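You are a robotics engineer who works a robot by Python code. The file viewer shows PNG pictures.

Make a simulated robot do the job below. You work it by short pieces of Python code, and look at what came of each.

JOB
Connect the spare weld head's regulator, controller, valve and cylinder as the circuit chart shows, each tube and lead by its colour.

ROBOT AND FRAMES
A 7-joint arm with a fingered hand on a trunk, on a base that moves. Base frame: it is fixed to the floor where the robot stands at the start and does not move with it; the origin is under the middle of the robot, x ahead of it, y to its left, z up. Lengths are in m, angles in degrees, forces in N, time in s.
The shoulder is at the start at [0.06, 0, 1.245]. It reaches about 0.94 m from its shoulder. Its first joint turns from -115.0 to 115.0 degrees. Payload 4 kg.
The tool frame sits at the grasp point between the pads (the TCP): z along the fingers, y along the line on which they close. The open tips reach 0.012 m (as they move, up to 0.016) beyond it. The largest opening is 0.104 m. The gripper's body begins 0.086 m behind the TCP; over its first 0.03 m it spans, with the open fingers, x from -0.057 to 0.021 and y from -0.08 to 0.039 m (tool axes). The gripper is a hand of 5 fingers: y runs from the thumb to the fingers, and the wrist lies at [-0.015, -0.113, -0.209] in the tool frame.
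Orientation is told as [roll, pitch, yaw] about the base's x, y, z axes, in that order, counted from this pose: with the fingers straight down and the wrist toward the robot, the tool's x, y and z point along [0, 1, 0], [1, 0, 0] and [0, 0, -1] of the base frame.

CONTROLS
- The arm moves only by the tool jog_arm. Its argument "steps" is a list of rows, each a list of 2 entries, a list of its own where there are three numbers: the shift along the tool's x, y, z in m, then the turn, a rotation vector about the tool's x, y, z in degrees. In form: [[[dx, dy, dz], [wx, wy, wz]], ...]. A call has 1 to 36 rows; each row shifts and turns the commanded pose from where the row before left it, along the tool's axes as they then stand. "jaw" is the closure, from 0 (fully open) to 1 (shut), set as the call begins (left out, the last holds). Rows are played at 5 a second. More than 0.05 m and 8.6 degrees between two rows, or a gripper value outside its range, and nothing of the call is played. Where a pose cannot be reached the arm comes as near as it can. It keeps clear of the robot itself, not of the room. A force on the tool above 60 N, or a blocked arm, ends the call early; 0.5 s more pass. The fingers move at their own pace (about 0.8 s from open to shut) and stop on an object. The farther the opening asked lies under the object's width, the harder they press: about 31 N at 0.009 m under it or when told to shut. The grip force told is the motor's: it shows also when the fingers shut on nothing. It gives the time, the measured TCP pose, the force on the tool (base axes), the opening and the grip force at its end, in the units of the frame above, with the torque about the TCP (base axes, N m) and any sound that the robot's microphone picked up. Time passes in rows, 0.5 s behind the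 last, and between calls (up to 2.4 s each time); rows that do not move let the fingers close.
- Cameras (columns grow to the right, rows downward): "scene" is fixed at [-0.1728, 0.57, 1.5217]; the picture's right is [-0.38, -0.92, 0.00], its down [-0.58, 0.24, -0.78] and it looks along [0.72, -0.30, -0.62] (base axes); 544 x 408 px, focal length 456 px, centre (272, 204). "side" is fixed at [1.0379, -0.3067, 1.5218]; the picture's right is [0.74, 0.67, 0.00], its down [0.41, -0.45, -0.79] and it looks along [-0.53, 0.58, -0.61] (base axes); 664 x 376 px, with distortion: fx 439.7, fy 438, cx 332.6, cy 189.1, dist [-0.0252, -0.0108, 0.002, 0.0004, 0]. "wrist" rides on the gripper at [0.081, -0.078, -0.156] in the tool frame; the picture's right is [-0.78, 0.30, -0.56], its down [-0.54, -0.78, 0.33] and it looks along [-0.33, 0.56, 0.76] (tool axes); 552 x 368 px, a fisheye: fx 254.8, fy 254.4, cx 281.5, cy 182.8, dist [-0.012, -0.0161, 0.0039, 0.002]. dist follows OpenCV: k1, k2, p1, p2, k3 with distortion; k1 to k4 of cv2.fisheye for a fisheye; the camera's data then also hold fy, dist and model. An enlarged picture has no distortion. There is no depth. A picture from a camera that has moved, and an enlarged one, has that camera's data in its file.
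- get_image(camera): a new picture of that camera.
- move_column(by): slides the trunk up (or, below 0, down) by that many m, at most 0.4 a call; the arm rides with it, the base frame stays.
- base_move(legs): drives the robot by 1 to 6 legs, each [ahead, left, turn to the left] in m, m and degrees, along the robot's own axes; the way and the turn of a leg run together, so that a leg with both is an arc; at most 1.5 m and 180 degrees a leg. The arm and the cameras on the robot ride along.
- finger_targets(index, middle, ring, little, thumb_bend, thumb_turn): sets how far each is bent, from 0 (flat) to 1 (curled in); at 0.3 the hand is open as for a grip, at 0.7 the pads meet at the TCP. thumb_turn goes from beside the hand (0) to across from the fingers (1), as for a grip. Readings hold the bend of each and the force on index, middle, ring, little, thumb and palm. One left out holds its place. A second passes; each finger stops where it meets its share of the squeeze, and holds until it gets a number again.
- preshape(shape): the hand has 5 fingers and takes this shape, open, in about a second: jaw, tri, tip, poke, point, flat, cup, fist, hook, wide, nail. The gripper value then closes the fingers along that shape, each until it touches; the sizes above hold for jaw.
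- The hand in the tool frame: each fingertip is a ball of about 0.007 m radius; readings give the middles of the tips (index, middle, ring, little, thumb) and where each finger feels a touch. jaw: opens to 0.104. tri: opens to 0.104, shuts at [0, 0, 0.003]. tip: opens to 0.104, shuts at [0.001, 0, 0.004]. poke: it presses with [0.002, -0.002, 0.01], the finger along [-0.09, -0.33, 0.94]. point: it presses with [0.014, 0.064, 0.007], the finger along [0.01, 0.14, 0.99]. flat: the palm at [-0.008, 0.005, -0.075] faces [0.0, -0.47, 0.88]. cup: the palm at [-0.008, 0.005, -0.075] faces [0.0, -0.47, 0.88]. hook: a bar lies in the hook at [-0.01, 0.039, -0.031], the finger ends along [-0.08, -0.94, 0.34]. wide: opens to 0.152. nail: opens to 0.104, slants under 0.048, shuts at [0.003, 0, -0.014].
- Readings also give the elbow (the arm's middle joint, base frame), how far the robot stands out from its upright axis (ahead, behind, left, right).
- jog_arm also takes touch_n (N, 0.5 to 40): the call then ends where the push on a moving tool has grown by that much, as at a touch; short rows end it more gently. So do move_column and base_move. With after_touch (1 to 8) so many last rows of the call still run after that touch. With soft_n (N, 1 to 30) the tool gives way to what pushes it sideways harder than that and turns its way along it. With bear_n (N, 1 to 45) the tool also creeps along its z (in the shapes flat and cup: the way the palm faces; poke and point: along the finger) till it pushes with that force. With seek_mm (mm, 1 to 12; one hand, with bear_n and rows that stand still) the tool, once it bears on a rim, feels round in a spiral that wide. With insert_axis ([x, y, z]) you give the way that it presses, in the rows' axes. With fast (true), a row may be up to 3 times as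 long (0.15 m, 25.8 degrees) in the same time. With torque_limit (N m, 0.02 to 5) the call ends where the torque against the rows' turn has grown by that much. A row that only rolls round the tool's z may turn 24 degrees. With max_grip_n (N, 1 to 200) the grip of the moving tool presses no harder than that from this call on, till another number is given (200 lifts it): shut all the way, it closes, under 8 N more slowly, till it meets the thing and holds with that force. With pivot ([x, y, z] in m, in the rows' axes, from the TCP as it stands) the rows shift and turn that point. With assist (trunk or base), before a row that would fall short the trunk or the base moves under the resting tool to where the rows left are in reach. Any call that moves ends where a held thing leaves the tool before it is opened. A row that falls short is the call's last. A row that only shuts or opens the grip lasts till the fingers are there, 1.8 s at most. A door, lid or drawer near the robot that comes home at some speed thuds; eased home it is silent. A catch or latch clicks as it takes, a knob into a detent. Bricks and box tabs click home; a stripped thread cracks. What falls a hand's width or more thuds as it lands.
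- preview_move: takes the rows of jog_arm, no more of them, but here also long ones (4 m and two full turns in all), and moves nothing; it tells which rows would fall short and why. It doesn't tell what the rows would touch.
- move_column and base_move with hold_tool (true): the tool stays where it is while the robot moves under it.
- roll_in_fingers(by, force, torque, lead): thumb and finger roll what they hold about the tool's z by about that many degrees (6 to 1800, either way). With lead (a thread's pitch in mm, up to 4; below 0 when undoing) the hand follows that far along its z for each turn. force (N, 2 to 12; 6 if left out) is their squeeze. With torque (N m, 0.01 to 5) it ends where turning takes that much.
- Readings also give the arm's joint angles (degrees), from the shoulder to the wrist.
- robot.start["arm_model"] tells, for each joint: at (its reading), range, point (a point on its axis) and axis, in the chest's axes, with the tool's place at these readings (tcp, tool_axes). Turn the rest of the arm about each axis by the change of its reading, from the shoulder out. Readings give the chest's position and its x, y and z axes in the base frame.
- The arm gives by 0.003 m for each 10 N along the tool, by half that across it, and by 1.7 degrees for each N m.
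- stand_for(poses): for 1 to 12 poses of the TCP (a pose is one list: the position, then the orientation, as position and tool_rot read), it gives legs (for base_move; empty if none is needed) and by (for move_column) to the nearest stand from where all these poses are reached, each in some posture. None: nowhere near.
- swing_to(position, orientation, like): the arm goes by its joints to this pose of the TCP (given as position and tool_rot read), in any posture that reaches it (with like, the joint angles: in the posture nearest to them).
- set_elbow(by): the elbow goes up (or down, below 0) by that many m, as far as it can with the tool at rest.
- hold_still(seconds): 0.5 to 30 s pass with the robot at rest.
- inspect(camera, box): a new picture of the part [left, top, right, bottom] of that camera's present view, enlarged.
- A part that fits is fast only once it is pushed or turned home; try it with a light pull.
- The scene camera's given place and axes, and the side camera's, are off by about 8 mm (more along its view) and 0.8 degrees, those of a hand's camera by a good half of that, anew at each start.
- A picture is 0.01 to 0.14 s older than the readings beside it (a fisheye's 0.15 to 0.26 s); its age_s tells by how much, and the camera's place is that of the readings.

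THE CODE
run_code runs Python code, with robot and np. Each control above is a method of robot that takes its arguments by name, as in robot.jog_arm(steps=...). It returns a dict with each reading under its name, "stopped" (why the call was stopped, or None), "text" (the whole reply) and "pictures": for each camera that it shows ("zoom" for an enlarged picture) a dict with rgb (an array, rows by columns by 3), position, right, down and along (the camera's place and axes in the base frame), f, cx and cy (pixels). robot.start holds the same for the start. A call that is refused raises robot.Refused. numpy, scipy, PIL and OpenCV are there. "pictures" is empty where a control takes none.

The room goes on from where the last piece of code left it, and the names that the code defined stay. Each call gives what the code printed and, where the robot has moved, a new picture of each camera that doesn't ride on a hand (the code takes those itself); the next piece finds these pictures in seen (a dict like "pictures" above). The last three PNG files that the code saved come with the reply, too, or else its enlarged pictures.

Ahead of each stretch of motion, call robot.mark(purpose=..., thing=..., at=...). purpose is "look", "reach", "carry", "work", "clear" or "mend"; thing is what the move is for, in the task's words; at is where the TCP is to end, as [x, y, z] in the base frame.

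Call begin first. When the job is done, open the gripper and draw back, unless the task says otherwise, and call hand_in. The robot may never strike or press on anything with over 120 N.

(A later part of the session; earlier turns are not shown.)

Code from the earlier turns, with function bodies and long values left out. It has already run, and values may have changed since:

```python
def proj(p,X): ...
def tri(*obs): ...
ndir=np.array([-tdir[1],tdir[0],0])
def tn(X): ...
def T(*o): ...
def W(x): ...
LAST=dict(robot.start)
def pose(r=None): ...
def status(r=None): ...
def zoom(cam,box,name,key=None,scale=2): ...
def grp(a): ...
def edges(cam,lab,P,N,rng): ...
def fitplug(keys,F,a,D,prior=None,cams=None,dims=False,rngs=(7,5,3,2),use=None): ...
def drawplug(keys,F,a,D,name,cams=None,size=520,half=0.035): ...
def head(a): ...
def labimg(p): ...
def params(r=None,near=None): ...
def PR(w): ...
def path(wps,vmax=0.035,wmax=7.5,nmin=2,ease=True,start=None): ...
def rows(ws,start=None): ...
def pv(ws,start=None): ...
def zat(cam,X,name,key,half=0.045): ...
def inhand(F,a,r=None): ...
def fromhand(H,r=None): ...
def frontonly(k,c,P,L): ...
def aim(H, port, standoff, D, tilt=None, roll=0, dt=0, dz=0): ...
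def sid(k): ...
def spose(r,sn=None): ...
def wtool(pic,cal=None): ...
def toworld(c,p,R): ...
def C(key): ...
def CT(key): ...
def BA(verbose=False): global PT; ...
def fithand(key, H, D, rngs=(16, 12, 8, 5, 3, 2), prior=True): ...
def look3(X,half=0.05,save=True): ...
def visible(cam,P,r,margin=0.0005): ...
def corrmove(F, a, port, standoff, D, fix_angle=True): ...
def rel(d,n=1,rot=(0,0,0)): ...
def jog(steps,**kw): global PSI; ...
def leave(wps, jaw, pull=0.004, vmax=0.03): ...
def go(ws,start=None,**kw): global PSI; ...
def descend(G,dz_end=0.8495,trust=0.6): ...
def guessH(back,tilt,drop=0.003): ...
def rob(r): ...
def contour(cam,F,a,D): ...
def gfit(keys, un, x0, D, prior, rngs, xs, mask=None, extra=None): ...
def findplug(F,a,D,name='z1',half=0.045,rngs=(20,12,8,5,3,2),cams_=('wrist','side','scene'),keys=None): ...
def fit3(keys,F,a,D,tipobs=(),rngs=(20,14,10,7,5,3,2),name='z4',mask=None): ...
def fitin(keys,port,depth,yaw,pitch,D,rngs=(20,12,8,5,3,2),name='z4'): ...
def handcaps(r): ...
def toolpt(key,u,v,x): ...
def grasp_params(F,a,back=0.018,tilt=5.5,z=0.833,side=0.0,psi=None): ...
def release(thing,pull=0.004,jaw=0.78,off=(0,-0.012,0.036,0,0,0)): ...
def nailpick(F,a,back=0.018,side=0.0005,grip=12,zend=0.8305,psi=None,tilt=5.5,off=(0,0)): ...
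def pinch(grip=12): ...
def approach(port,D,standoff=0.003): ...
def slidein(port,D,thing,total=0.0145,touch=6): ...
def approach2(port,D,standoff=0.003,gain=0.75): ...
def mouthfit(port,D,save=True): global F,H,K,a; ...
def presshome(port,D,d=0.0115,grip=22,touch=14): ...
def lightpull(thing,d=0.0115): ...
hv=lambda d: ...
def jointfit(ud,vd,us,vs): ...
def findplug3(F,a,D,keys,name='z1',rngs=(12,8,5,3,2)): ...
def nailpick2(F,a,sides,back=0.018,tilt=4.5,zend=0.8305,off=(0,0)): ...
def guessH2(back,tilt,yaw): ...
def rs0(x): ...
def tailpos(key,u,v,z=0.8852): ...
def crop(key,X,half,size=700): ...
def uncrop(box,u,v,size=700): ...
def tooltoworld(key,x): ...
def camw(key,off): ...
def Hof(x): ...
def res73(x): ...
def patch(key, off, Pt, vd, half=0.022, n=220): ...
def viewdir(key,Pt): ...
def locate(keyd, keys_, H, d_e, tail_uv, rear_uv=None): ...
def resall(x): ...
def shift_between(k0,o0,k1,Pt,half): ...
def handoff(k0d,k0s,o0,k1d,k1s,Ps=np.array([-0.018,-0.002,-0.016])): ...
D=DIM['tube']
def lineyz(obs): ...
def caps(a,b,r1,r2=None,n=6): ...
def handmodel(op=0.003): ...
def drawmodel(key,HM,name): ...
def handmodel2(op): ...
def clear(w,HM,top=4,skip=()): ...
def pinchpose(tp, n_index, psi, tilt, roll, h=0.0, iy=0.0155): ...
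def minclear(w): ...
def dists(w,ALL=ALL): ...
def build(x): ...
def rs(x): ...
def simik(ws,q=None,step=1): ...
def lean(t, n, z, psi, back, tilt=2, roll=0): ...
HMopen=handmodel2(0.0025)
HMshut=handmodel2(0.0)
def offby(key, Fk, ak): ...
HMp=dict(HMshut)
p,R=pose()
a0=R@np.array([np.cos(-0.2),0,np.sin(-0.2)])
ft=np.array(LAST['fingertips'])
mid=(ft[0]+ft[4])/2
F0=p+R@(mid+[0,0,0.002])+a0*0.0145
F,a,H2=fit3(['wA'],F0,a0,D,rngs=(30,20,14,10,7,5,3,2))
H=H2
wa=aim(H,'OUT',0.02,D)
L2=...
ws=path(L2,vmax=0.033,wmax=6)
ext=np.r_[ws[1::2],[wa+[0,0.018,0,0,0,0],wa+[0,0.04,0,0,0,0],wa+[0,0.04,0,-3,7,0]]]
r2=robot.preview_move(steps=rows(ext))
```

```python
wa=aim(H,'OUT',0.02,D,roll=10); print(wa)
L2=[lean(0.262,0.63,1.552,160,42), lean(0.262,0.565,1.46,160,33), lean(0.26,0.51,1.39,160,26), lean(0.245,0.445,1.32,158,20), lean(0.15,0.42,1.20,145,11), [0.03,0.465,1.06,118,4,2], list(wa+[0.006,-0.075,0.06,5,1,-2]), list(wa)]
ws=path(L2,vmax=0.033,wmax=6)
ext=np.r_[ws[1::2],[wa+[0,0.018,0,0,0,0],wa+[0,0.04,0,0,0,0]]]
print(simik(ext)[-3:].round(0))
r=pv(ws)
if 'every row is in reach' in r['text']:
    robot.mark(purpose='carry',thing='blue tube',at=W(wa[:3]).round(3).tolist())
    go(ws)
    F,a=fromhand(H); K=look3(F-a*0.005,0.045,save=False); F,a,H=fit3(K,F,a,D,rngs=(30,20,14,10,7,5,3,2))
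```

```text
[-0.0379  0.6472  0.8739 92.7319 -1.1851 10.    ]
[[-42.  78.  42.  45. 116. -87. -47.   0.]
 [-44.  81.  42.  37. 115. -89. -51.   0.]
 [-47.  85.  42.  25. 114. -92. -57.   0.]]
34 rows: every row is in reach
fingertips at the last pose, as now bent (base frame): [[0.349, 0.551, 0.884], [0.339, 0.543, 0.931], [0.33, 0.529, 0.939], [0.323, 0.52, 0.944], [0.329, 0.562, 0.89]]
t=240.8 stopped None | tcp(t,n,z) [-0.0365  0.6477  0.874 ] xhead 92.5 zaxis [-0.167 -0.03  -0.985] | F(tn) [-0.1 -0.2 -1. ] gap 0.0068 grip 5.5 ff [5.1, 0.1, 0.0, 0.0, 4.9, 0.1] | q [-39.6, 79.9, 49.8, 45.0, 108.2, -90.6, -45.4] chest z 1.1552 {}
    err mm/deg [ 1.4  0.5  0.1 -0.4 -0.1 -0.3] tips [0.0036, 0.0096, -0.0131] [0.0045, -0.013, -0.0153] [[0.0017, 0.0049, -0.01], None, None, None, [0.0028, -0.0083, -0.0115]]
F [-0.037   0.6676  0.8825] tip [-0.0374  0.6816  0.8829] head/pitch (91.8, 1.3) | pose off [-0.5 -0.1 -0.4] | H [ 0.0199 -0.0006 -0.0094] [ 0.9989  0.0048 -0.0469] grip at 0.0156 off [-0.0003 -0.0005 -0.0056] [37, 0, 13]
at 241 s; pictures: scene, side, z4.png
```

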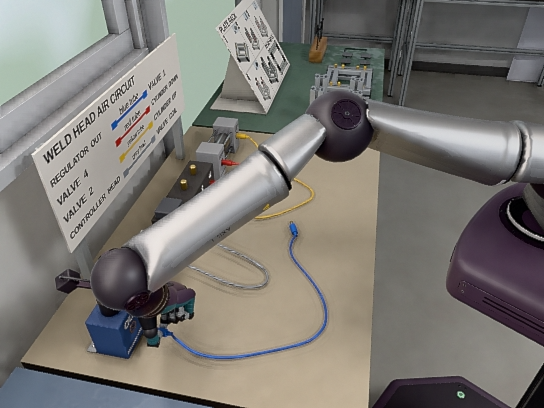

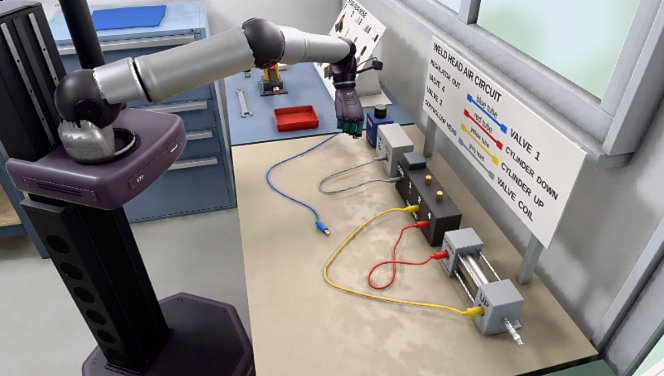

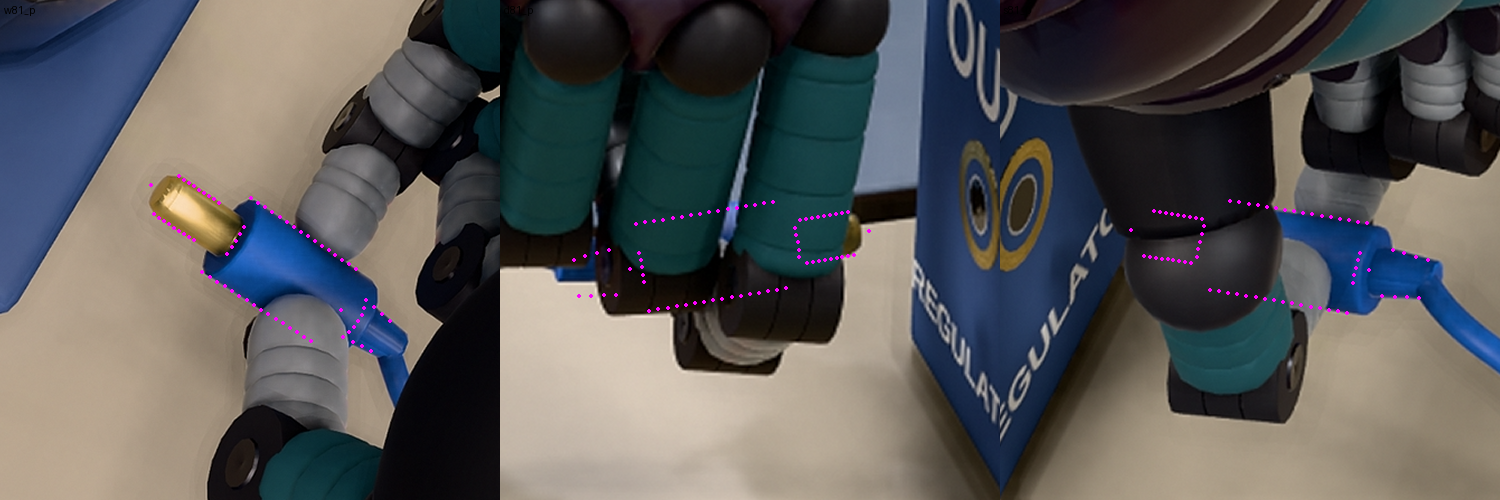

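```python
w=params(); wd=np.array([-0.038,0.634,0.8385,91,4.5,0])
ws=np.array([w+(wd-w)*np.array([f,f,g,f,f,f]) for f,g in ((0.15,0.12),(0.4,0.32),(0.68,0.52),(0.9,0.7),(1,0.84),(1,0.93),(1,1))])
r=robot.preview_move(steps=rows(np.r_[ws,[wd-[0,0,0.009,0,-1,0]]])); print(r['text'].split('\n')[0])
print([(float(a_),b,c) for a_,b,c in clear(wd-[0,0,0.009,0,0,0],HMopen,3)])
robot.mark(purpose='mend',thing='blue tube',at=W(wd[:3]).round(3).tolist())
go(ws,touch_n=2)
F,a=fromhand(H); K=look3(F-a*0.005,0.045,save=False); F,a,H=fit3(K,F,a,D,rngs=(20,14,10,7,5,3,2))
```

```text
every row is in reach
[(48.9, 'palm', 'reg'), (50.7, 'index', 'reg'), (51.3, 'thenar', 'reg')]
t=242.9 stopped None | tcp(t,n,z) [-0.0386  0.6329  0.8377] xhead 91.3 zaxis [-0.002  0.073 -0.997] | F(tn) [-0.3 -0.1 -1.8] gap 0.0069 grip 5.7 ff [4.6, 0.0, 0.0, 0.0, 4.9, 0.0] | q [-44.8, 82.8, 44.4, 46.7, 103.0, -91.2, -34.8] chest z 1.1552 {}
    err mm/deg [-0.6 -1.1 -0.8  0.3 -0.3  0. ] tips [0.0036, 0.0096, -0.0131] [0.0022, -0.0133, -0.015] [[0.0024, 0.0048, -0.0113], None, None, None, [0.0024, -0.0087, -0.0121]]
F [-0.0399  0.6502  0.8469] tip [-0.0415  0.6638  0.8493] head/pitch (96.8, 10.1) | pose off [ 0.5 -1.8 -0.4] | H [ 0.0198 -0.0014 -0.0081] [ 0.9903 -0.0936 -0.103 ] grip at 0.0161 off [-0.0009 -0.0014 -0.0076] [34, 0, 12]
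at 243 s; pictures: scene, side, z4.png
```

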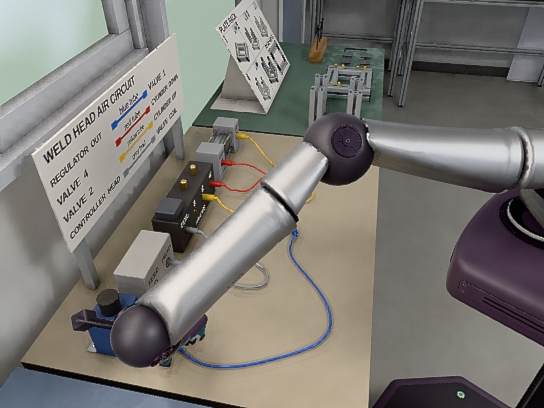

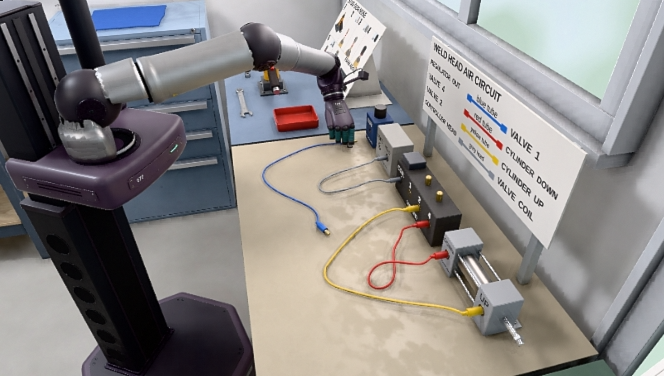

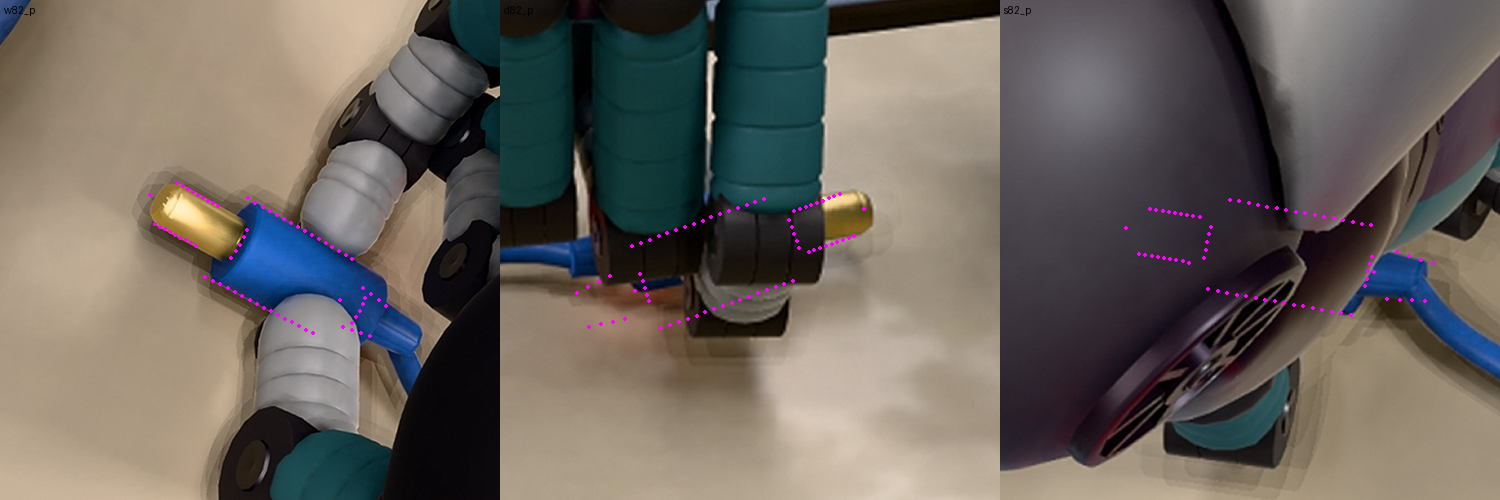

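```python
w=params(); wd=np.array([-0.0385,0.6315,0.8335,91,5.5,0])
ws=np.array([w+(wd-w)*f for f in (0.15,0.35,0.7,1)])
go(ws,touch_n=2.5,jaw=0.79)
F=W([-0.039,0.652,0.847]); a=hv(92)
F,a=findplug(F,a,D,name='z4')
print(grasp_params(F,a,side=-0.0008),params())
```

```text
t=244.4 stopped None | tcp(t,n,z) [-0.0379  0.6315  0.8355] xhead 90.9 zaxis [-0.005  0.101 -0.995] | F(tn) [ 0.2 -0.1  0.3] gap 0.0221 grip 0.1 ff [0.0, 0.1, 0.1, 0.0, 0.0, 0.0] | q [-44.4, 82.5, 44.2, 48.8, 102.5, -90.0, -32.1] chest z 1.1552 {}
    err mm/deg [ 0.6 -0.   2.  -0.1  0.3  0.2] tips [0.0019, 0.0189, -0.013] [0.0027, -0.0187, -0.0148] 
plug F [-0.0405  0.6501  0.8469] (97.3, 0.0) pose off [ 0.2 -0.8 -0.8] [53, 0, 5]
[-0.0372  0.631   0.833  97.3     5.5     0.    ] [-0.0379  0.6315  0.8355 90.9252  5.8     0.2   ]
at 244 s; pictures: scene, side, z4.png
```

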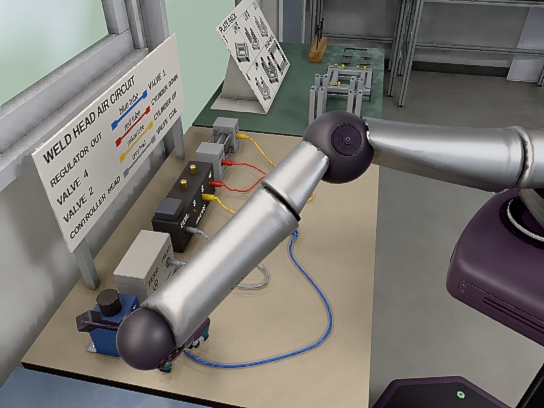

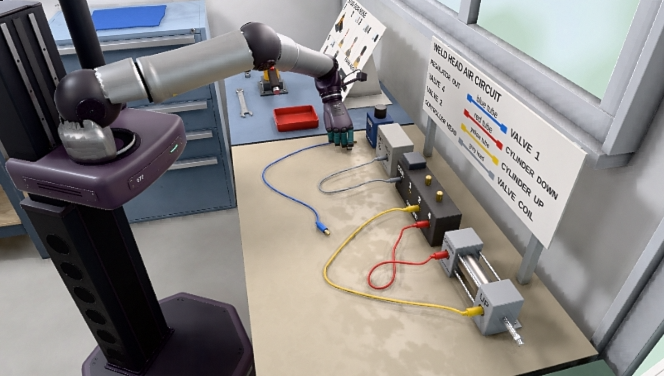

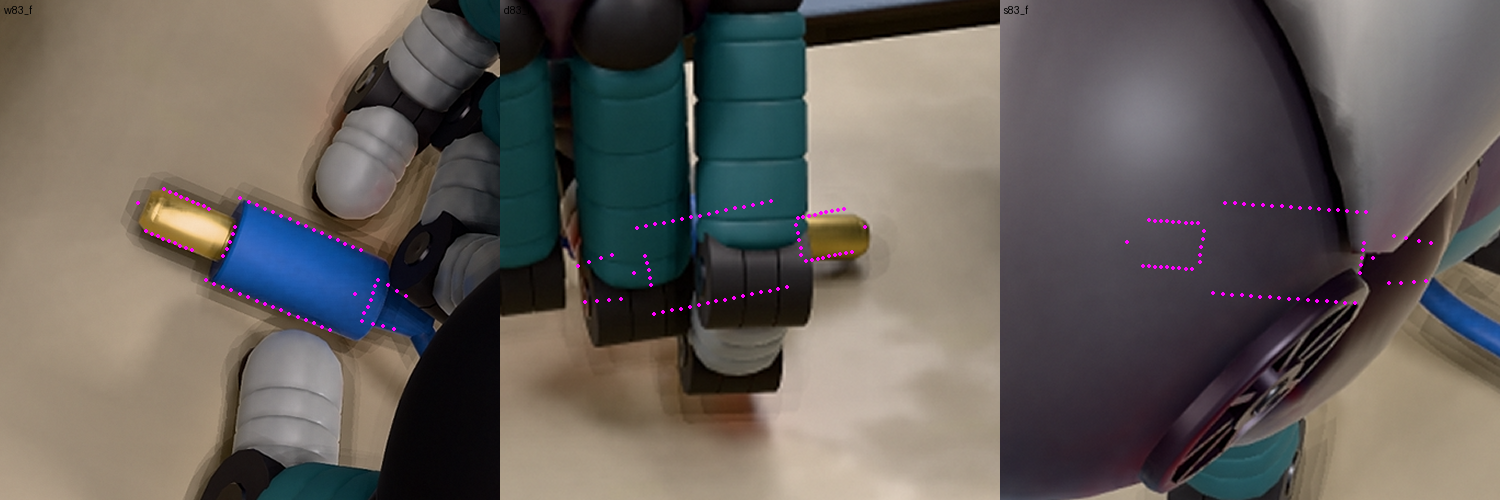

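```python
w=params(); wd=np.array([-0.0376,0.6318,0.8305,94.5,5.5,0])
ws=np.array([w+(wd-w)*np.array([f,f,g,f,f,f]) for f,g in ((0.6,0.3),(1,0.6),(1,0.8),(1,1))])
go(ws,touch_n=2.5)
pinch()
print(LAST['text'])
```

```text
t=245.7 stopped stopped in row 4: the force on the tool changed by as much as was asked; the commanded pose now lies on the row's line, as far along as the tool got | tcp(t,n,z) [-0.0373  0.6324  0.8326] xhead 93.7 zaxis [ 0.001  0.094 -0.996] | F(tn) [-0.3  0.5  1.2] gap 0.0221 grip 0.0 ff [0.9, 0.0, 0.1, 0.0, 0.2, 0.1] | q [-44.3, 82.2, 43.8, 49.8, 101.5, -89.1, -34.0] chest z 1.1551 {}
    err mm/deg [ 0.3  0.6  2.1 -0.9 -0.1 -0.4] tips [0.0018, 0.018, -0.014] [0.0027, -0.0187, -0.0148] [[0.0043, 0.0171, -0.0067], None, None, None, None]
t=247.7 stopped None | tcp(t,n,z) [-0.0379  0.6324  0.8317] xhead 94.2 zaxis [-0.002  0.096 -0.995] | F(tn) [0.5 0.8 3.7] gap 0.0094 grip 12.4 ff [12.8, 0.1, 0.0, 0.0, 10.4, 0.0] | q [-44.3, 82.3, 43.8, 49.8, 101.3, -88.9, -34.2] chest z 1.1552 {}
    tips [0.0041, 0.0096, -0.0147] [0.0025, -0.0135, -0.0166] ['mean force: [0.4, 0.31, 1.77]', 'touch: [[0.0042, 0.0076, -0.0147], -, -, -, [0.0032, -0.0083, -0.0159]]']
time: 247.7
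position: [0.3272, 0.5425, 0.8317]
tool_rot: [5.5, -0.3, -30.4]
wrist_force: [0.9, 0.4, 3.7]
mean force: [0.4, 0.31, 1.77]
wrist_torque: [0.02, -0.05, 0.02]
finger_gap: 0.0094
finger_force: 12.4
shape: nail
bend: [0.75, 0.99, 1.0, 1.0, 0.5, 1.0]
finger forces: [12.8, 0.1, 0.0, 0.0, 10.4, 0.0]
fingertips: [[0.0041, 0.0096, -0.0147], [-0.0079, -0.0046, -0.056], [-0.0246, -0.0069, -0.0631], [-0.0362, -0.0075, -0.0689], [0.0025, -0.0135, -0.0166]]
touch: [[0.0042, 0.0076, -0.0147], -, -, -, [0.0032, -0.0083, -0.0159]]
joint angles: [-44.3, 82.3, 43.8, 49.8, 101.3, -88.9, -34.2]
elbow: [0.2991, 0.2711, 1.2006]
joints allow a turn about the tool's z of: [40.0, -240.0]
trunk travel left (down, up): [-0.734, 0.256]
robot x, y, heading: [0.1248, -0.0763, 25.2]
stands out: [0.488, 0.276, 0.606, 0.276]
chest position: [0.1224, -0.0778, 1.1552]
chest axes: [[0.9031, 0.4294, -0.0013], [-0.4294, 0.9031, -0.0024], [0.0002, 0.0027, 1.0]]
at 248 s; pictures: scene, side
```

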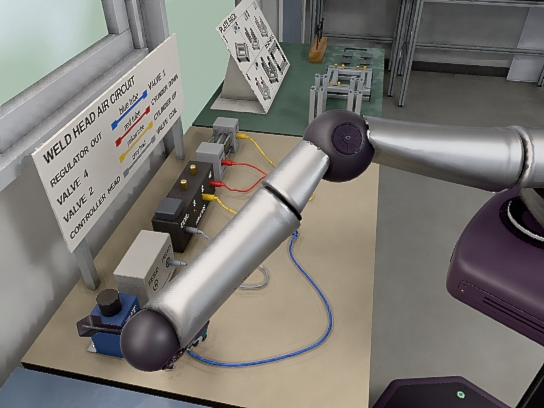

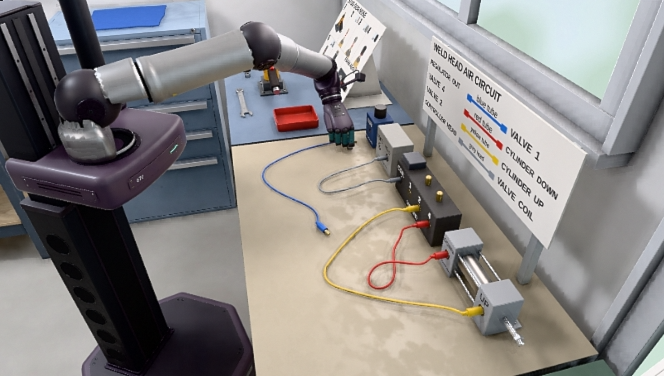

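```python
H=guessH(0.0155,5.5,0)
wa=aim(H,'OUT',0.012,D,roll=4); w=params(); print(wa)
ws=np.array([w+(wa-w)*np.array([f,f,g,f,f,f]) for f,g in ((0,0.14),(0.03,0.35),(0.2,0.62),(0.55,0.87),(0.87,0.98),(1,1))])
robot.mark(purpose='carry',thing='blue tube',at=W(wa[:3]).round(3).tolist())
go(ws)
F,a=fromhand(H); K=look3(F-a*0.002,0.04,save=True); F,a,H=fit3(K,F,a,D)
```

```text
[-0.0374  0.6569  0.8692 90.      5.5     4.    ]
t=249.3 stopped None | tcp(t,n,z) [-0.0363  0.6568  0.8687] xhead 90.0 zaxis [-0.068  0.097 -0.993] | F(tn) [-0.3 -0.4 -0.6] gap 0.0087 grip 11.9 ff [9.1, 0.0, 0.0, 0.1, 9.1, 0.0] | q [-42.8, 80.5, 46.4, 45.0, 104.0, -90.2, -37.3] chest z 1.1551 {}
    err mm/deg [ 1.1 -0.1 -0.5  0.4  0.1 -0.1] tips [0.0044, 0.01, -0.0138] [0.0025, -0.0135, -0.0166] [[0.0036, 0.0056, -0.0156], None, None, None, [0.002, -0.007, -0.0154]]
F [-0.0388  0.6762  0.8837] tip [-0.0412  0.6899  0.8835] head/pitch (99.9, -0.8) | pose off [-0.8 -0.4 -0.6] | H [ 0.0212 -0.0026 -0.0135] [ 0.9792 -0.1629  0.1209] grip at 0.0178 off [-0.0003 -0.0015  0.0004] [40, 0, 10]
at 249 s; pictures: scene, side, z2.png, z3.png, z4.png
```

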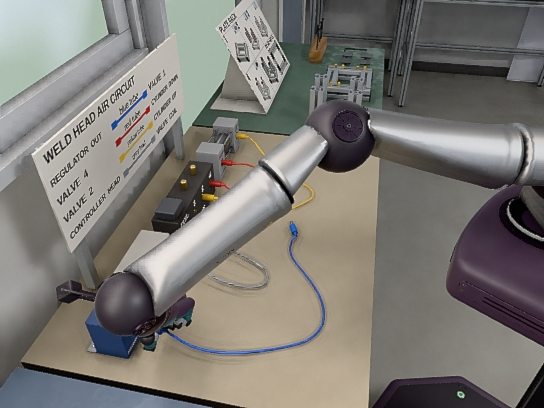

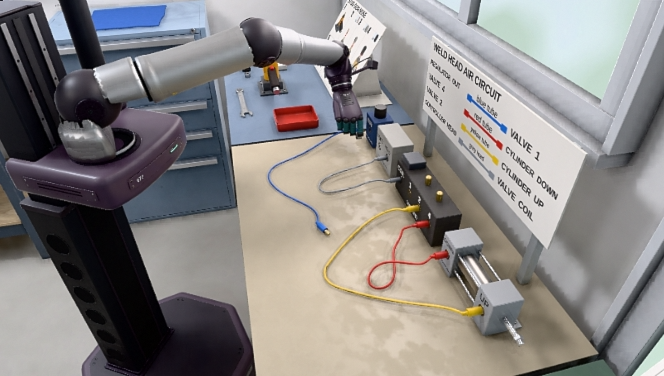

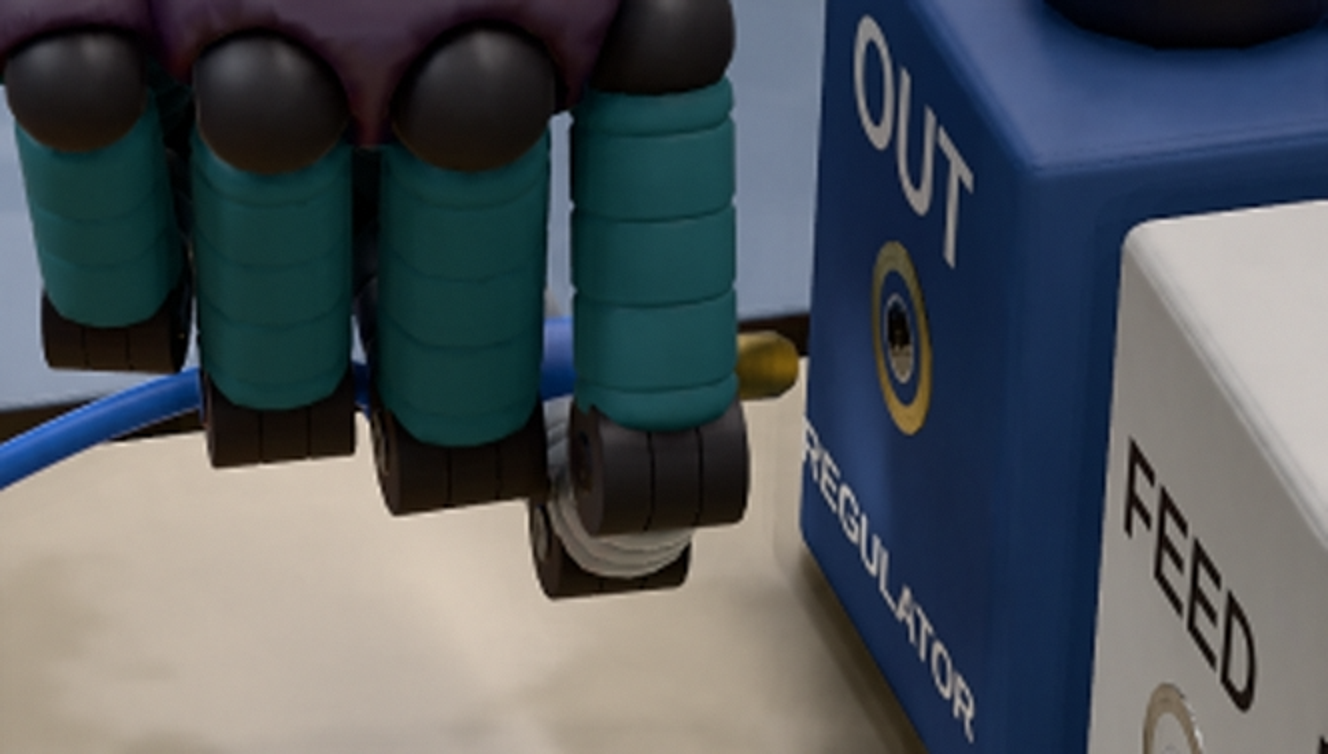

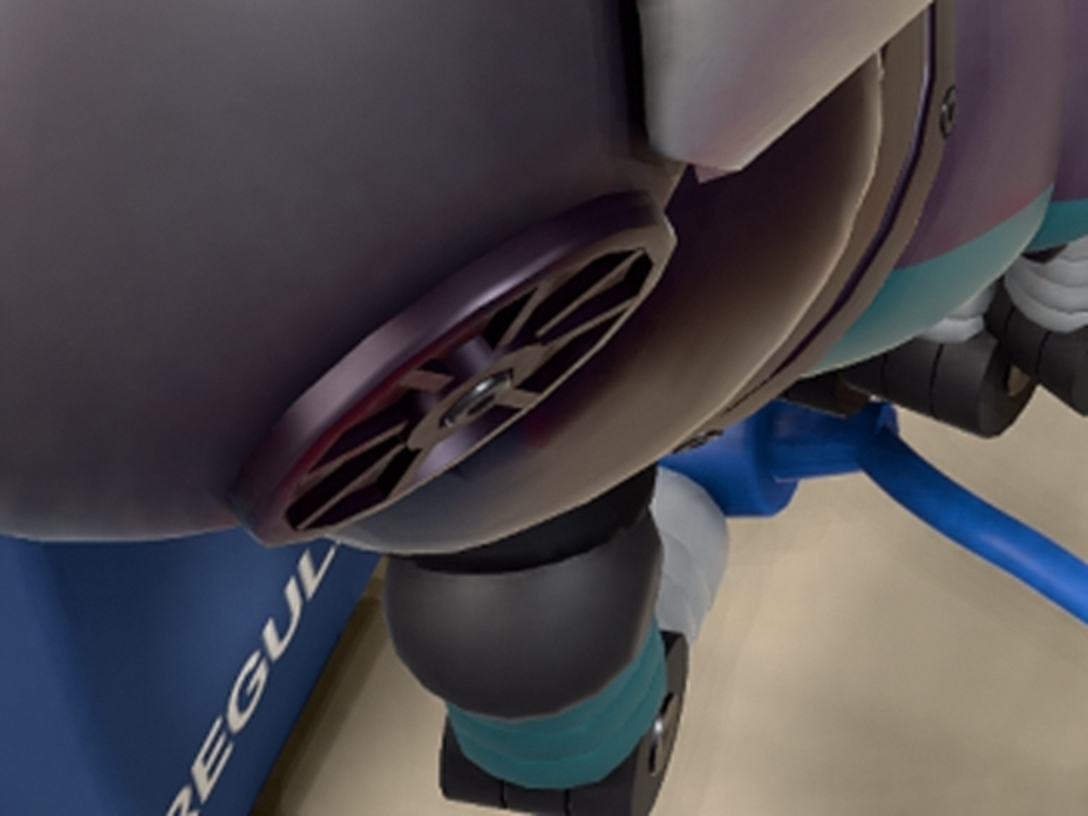

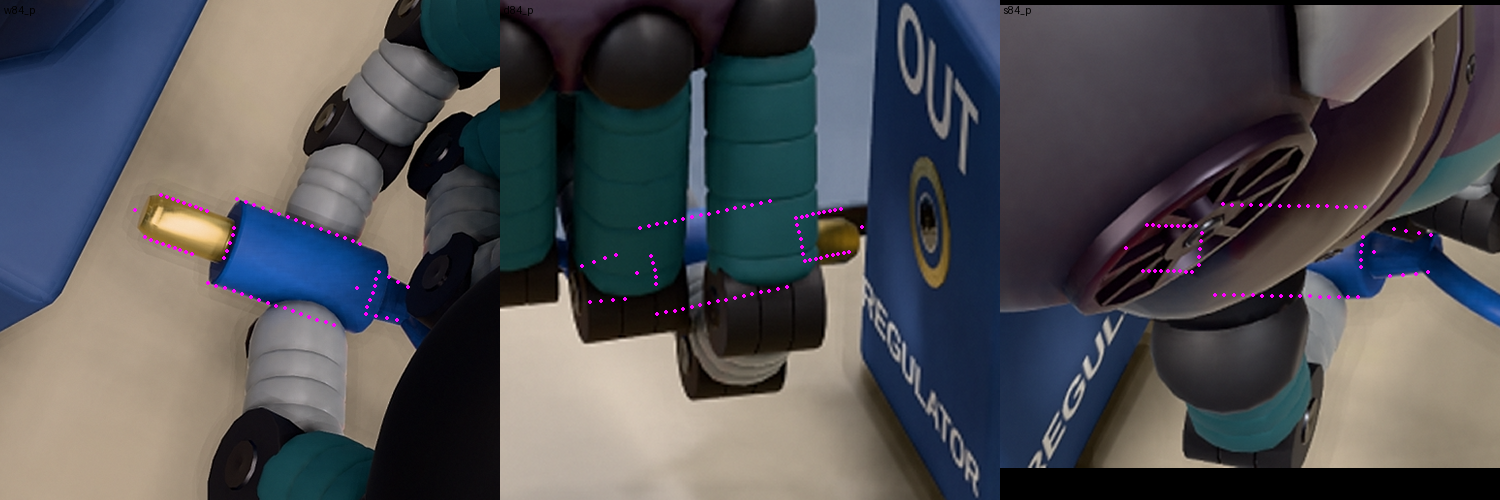

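```python
F,a,H=fit3(K,F,W([-0.09,0.99,-0.1])/np.linalg.norm([-0.09,0.99,-0.1]),D,tipobs=[(1,790,364)],rngs=(14,10,7,5,3,2))
print(proj(C(K[1]),PT['OUT'])*2)
```

```text
F [-0.0384  0.6756  0.8827] tip [-0.0405  0.6894  0.8817] head/pitch (98.5, -4.1) | pose off [-0.7 -0.3 -0.9] | H [ 0.0205 -0.0022 -0.0128] [ 0.9751 -0.1342  0.1766] grip at 0.0171 off [-0.0003 -0.0013  0.0007] [41, 0, 9]
[901.5193 335.4068]
at 249 s; pictures: z4.png
```

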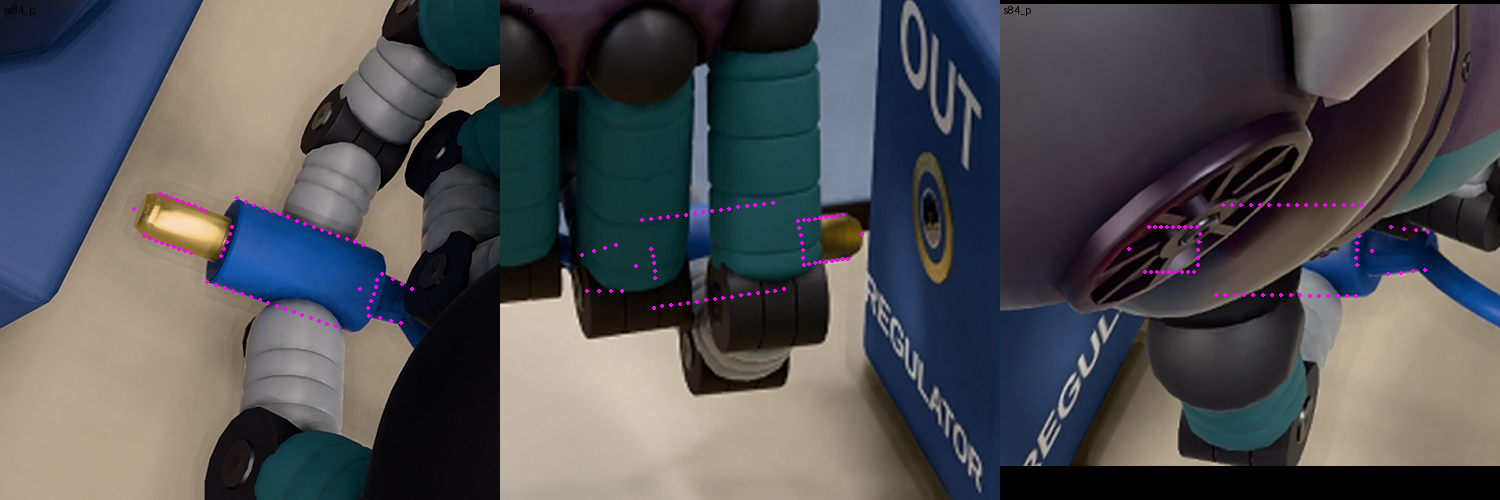

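```python
approach2('OUT',D,gain=0.85)
mouthfit('OUT',D)
```

```text
to [-0.0378  0.6652  0.8703 83.2002  8.88    3.9   ]
t=250.4 stopped None | tcp(t,n,z) [-0.039   0.665   0.8703] xhead 82.6 zaxis [-0.057  0.159 -0.986] | F(tn) [-0.   0.6 -0.1] gap 0.0087 grip 12.4 ff [9.2, 0.0, 0.1, 0.1, 9.1, 0.0] | q [-44.9, 82.3, 46.1, 39.4, 104.8, -92.5, -32.0] chest z 1.1552 {}
    err mm/deg [-1.2 -0.2  0.   0.  -0.2  0.5] tips [0.0044, 0.01, -0.0138] [0.0025, -0.0135, -0.0166] [[0.0037, 0.0065, -0.0144], None, None, None, [0.003, -0.0065, -0.0163]]
F [-0.0392  0.6835  0.8861] tip [-0.039   0.6974  0.8847] head/pitch (89.1, -5.7) | pose off [-1.1  0.7 -0.6] | H [ 0.02   -0.0024 -0.0134] [ 0.9621 -0.0944  0.2558] grip at 0.0165 off [-0.0007 -0.0004  0.0024] [36, 12, 9]
at 250 s; pictures: scene, side, z2.png, z3.png, z4.png
```

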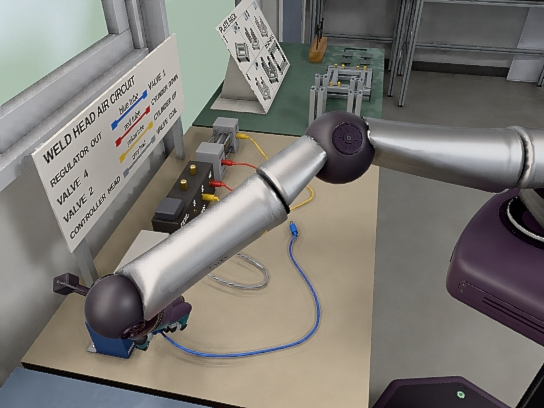

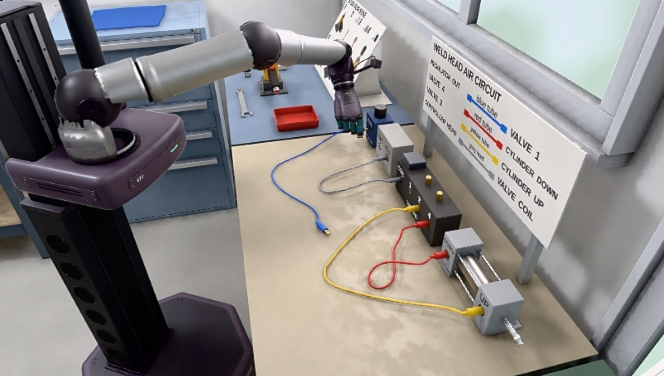

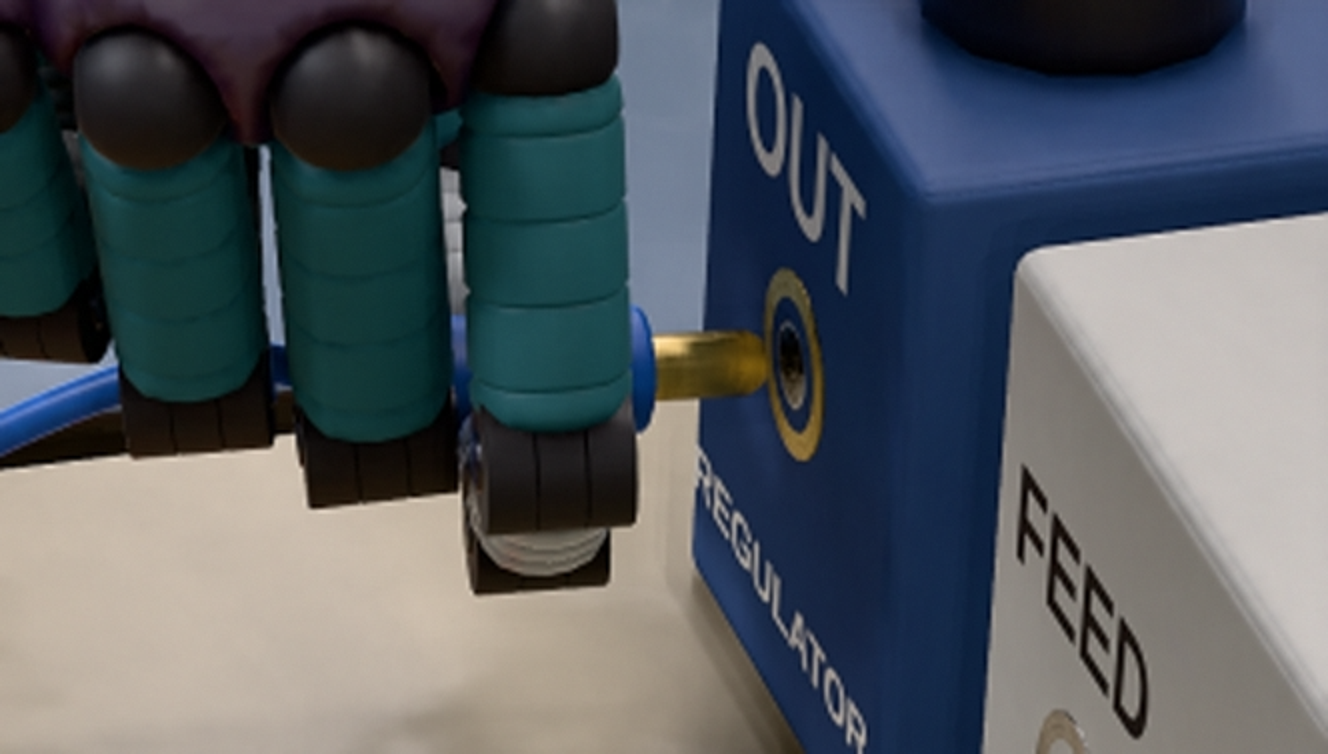

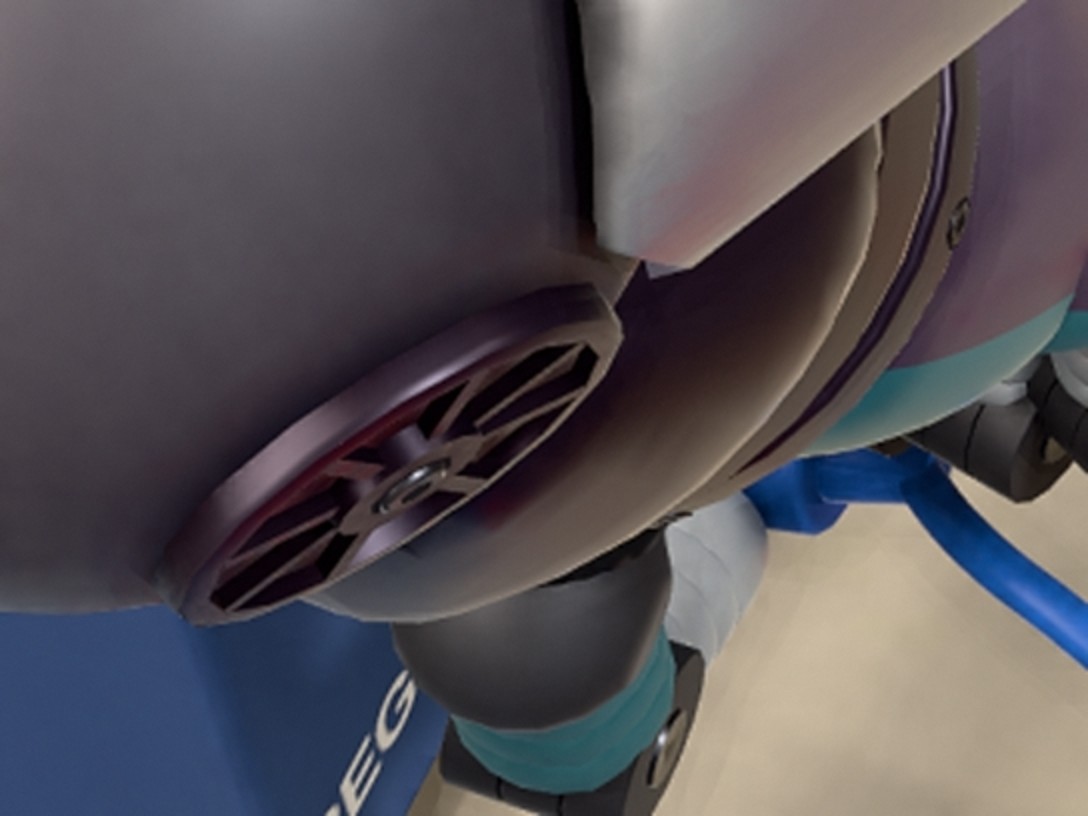

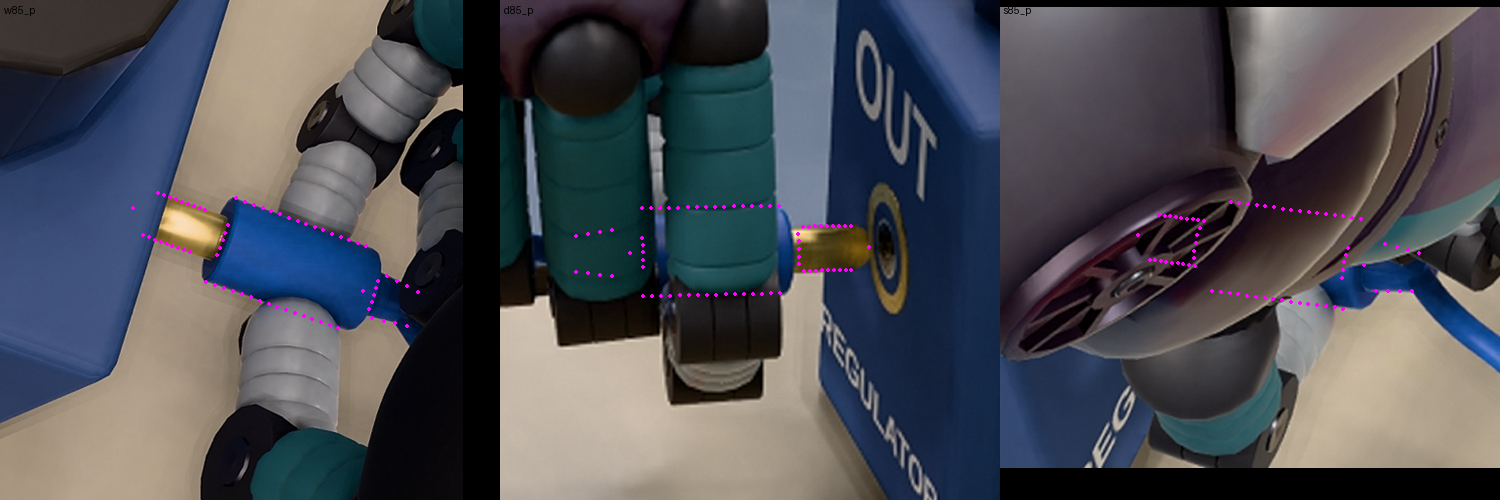

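```python
r,dep=slidein('OUT',D,'blue tube into REGULATOR OUT')
K=look3(PT['OUT']-ndir*0.015,0.04,save=True)
x,F,a=fitin(K,'OUT',dep,0,0,D)
```

```text
gap 0.0027544794030950337 first [0.001  0.0038 0.0003] rest [ 0.0007  0.0135 -0.003 ]
t=252.6 stopped stopped in row 8: the force on the tool changed by as much as was asked; the commanded pose now lies on the row's line, as far along as the tool got | tcp(t,n,z) [-0.0378  0.6779  0.8665] xhead 82.6 zaxis [-0.056  0.161 -0.985] | F(tn) [-0.6 -1.5  0.7] gap 0.0083 grip 11.9 ff [9.3, 0.0, 0.1, 0.0, 9.9, 0.0] | q [-46.4, 84.5, 45.9, 33.7, 104.3, -92.7, -35.2] chest z 1.1552 {}
    tips [0.0044, 0.01, -0.0138] [0.0025, -0.0135, -0.0166] ['touch: [[0.004, 0.0062, -0.0148], -, -, -, [0.0045, -0.0085, -0.0163]]']
depth about 10.1 mm
depth 10.2 mm yaw -1.0 pitch 1.2 tail [-0.0386  0.6604  0.8842] pose off [-0.9  1.  -0.8] [18, 0, 10]
at 253 s; pictures: scene, side, z2.png, z3.png, z4.png
```

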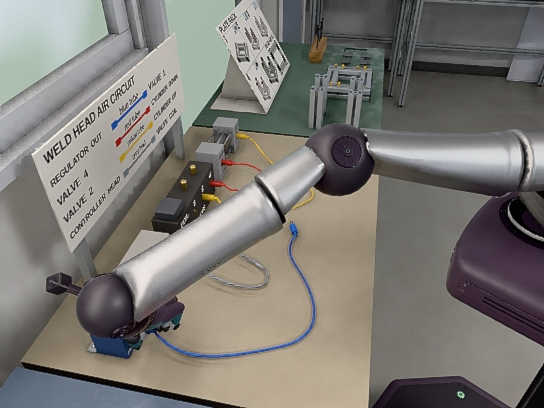

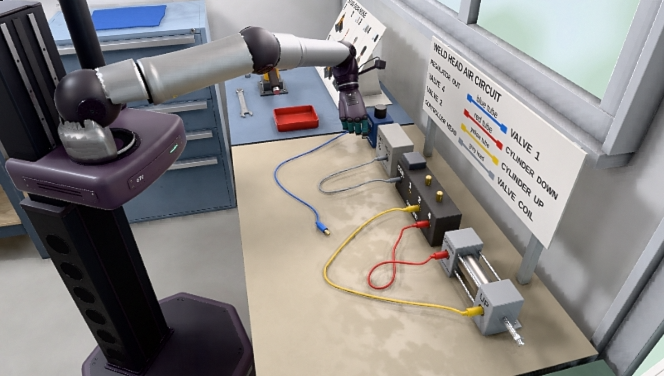

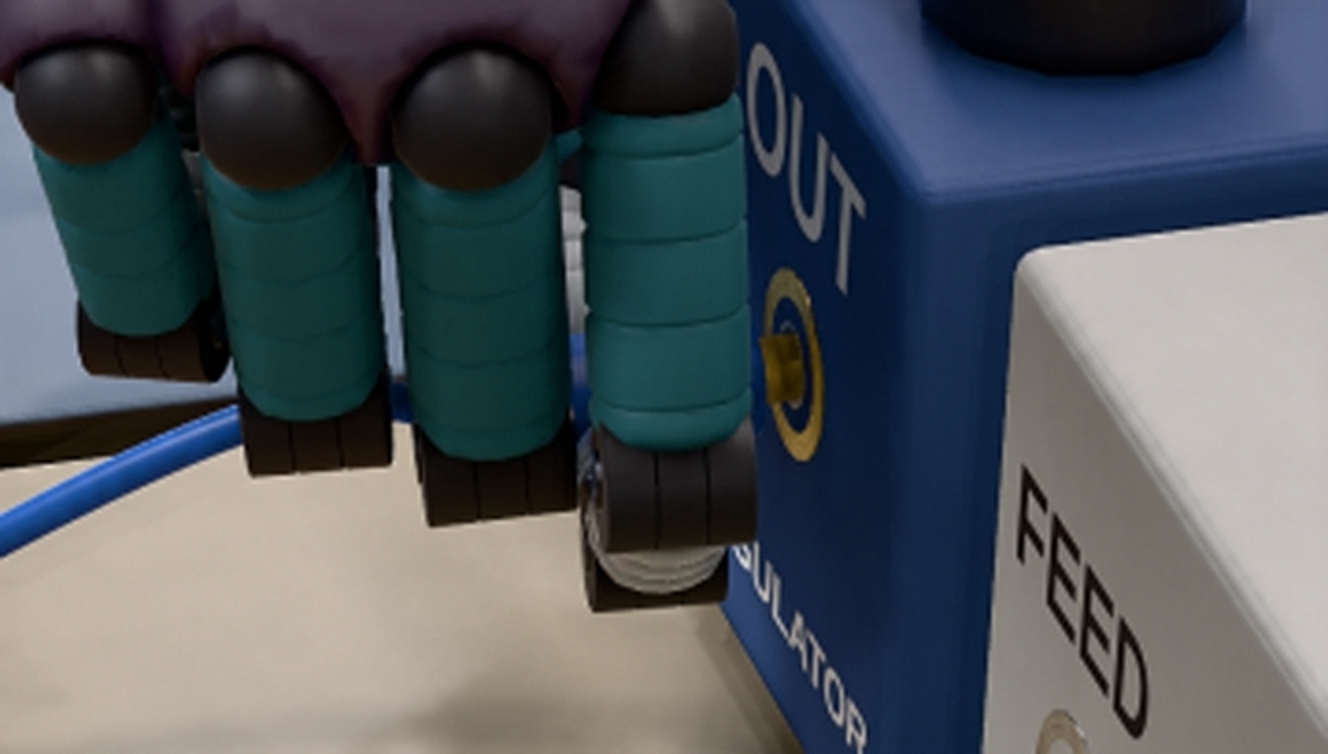

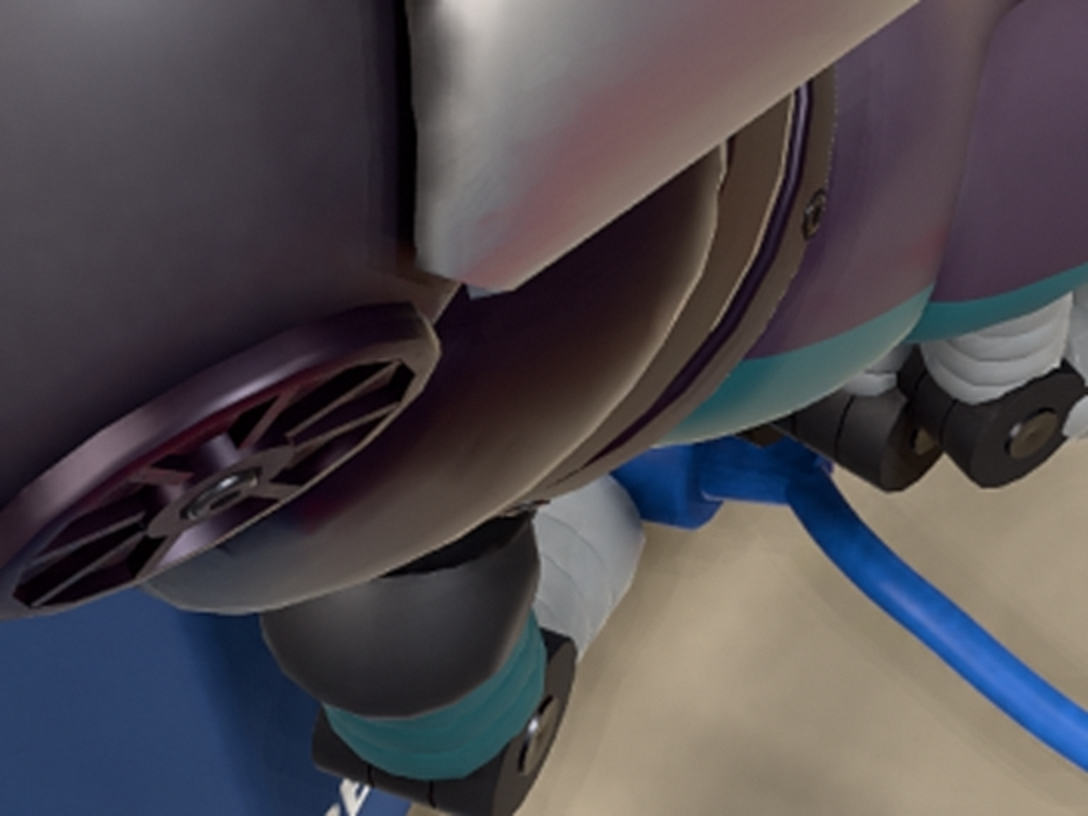

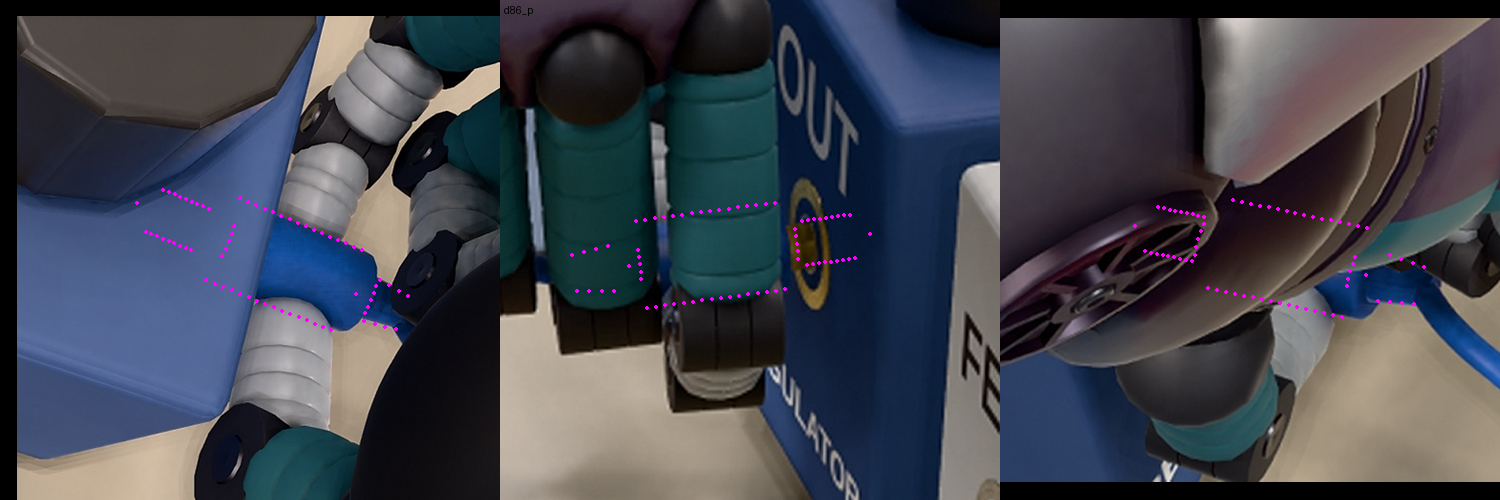

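```python
w=params()
for dn in (0,0.005,0.008): print([(float(a_),b,c) for a_,b,c in clear(w+[0,dn,0,0,0,0],HMshut,3)])
st=rel([0,0.0005,0])+rel([-0.0005,0.011,0.0008],6)
print(robot.preview_move(steps=st)['text'].split('\n')[0])
```

```text
[(9.5, 'thumb', 'reg'), (14.5, 'thenar', 'reg'), (14.6, 'index', 'reg')]
[(4.5, 'thumb', 'reg'), (9.6, 'index', 'reg'), (9.8, 'thenar', 'reg')]
[(1.5, 'thumb', 'reg'), (6.6, 'index', 'reg'), (7.0, 'thenar', 'reg')]
every row is in reach
at 253 s; pictures: scene, side
```

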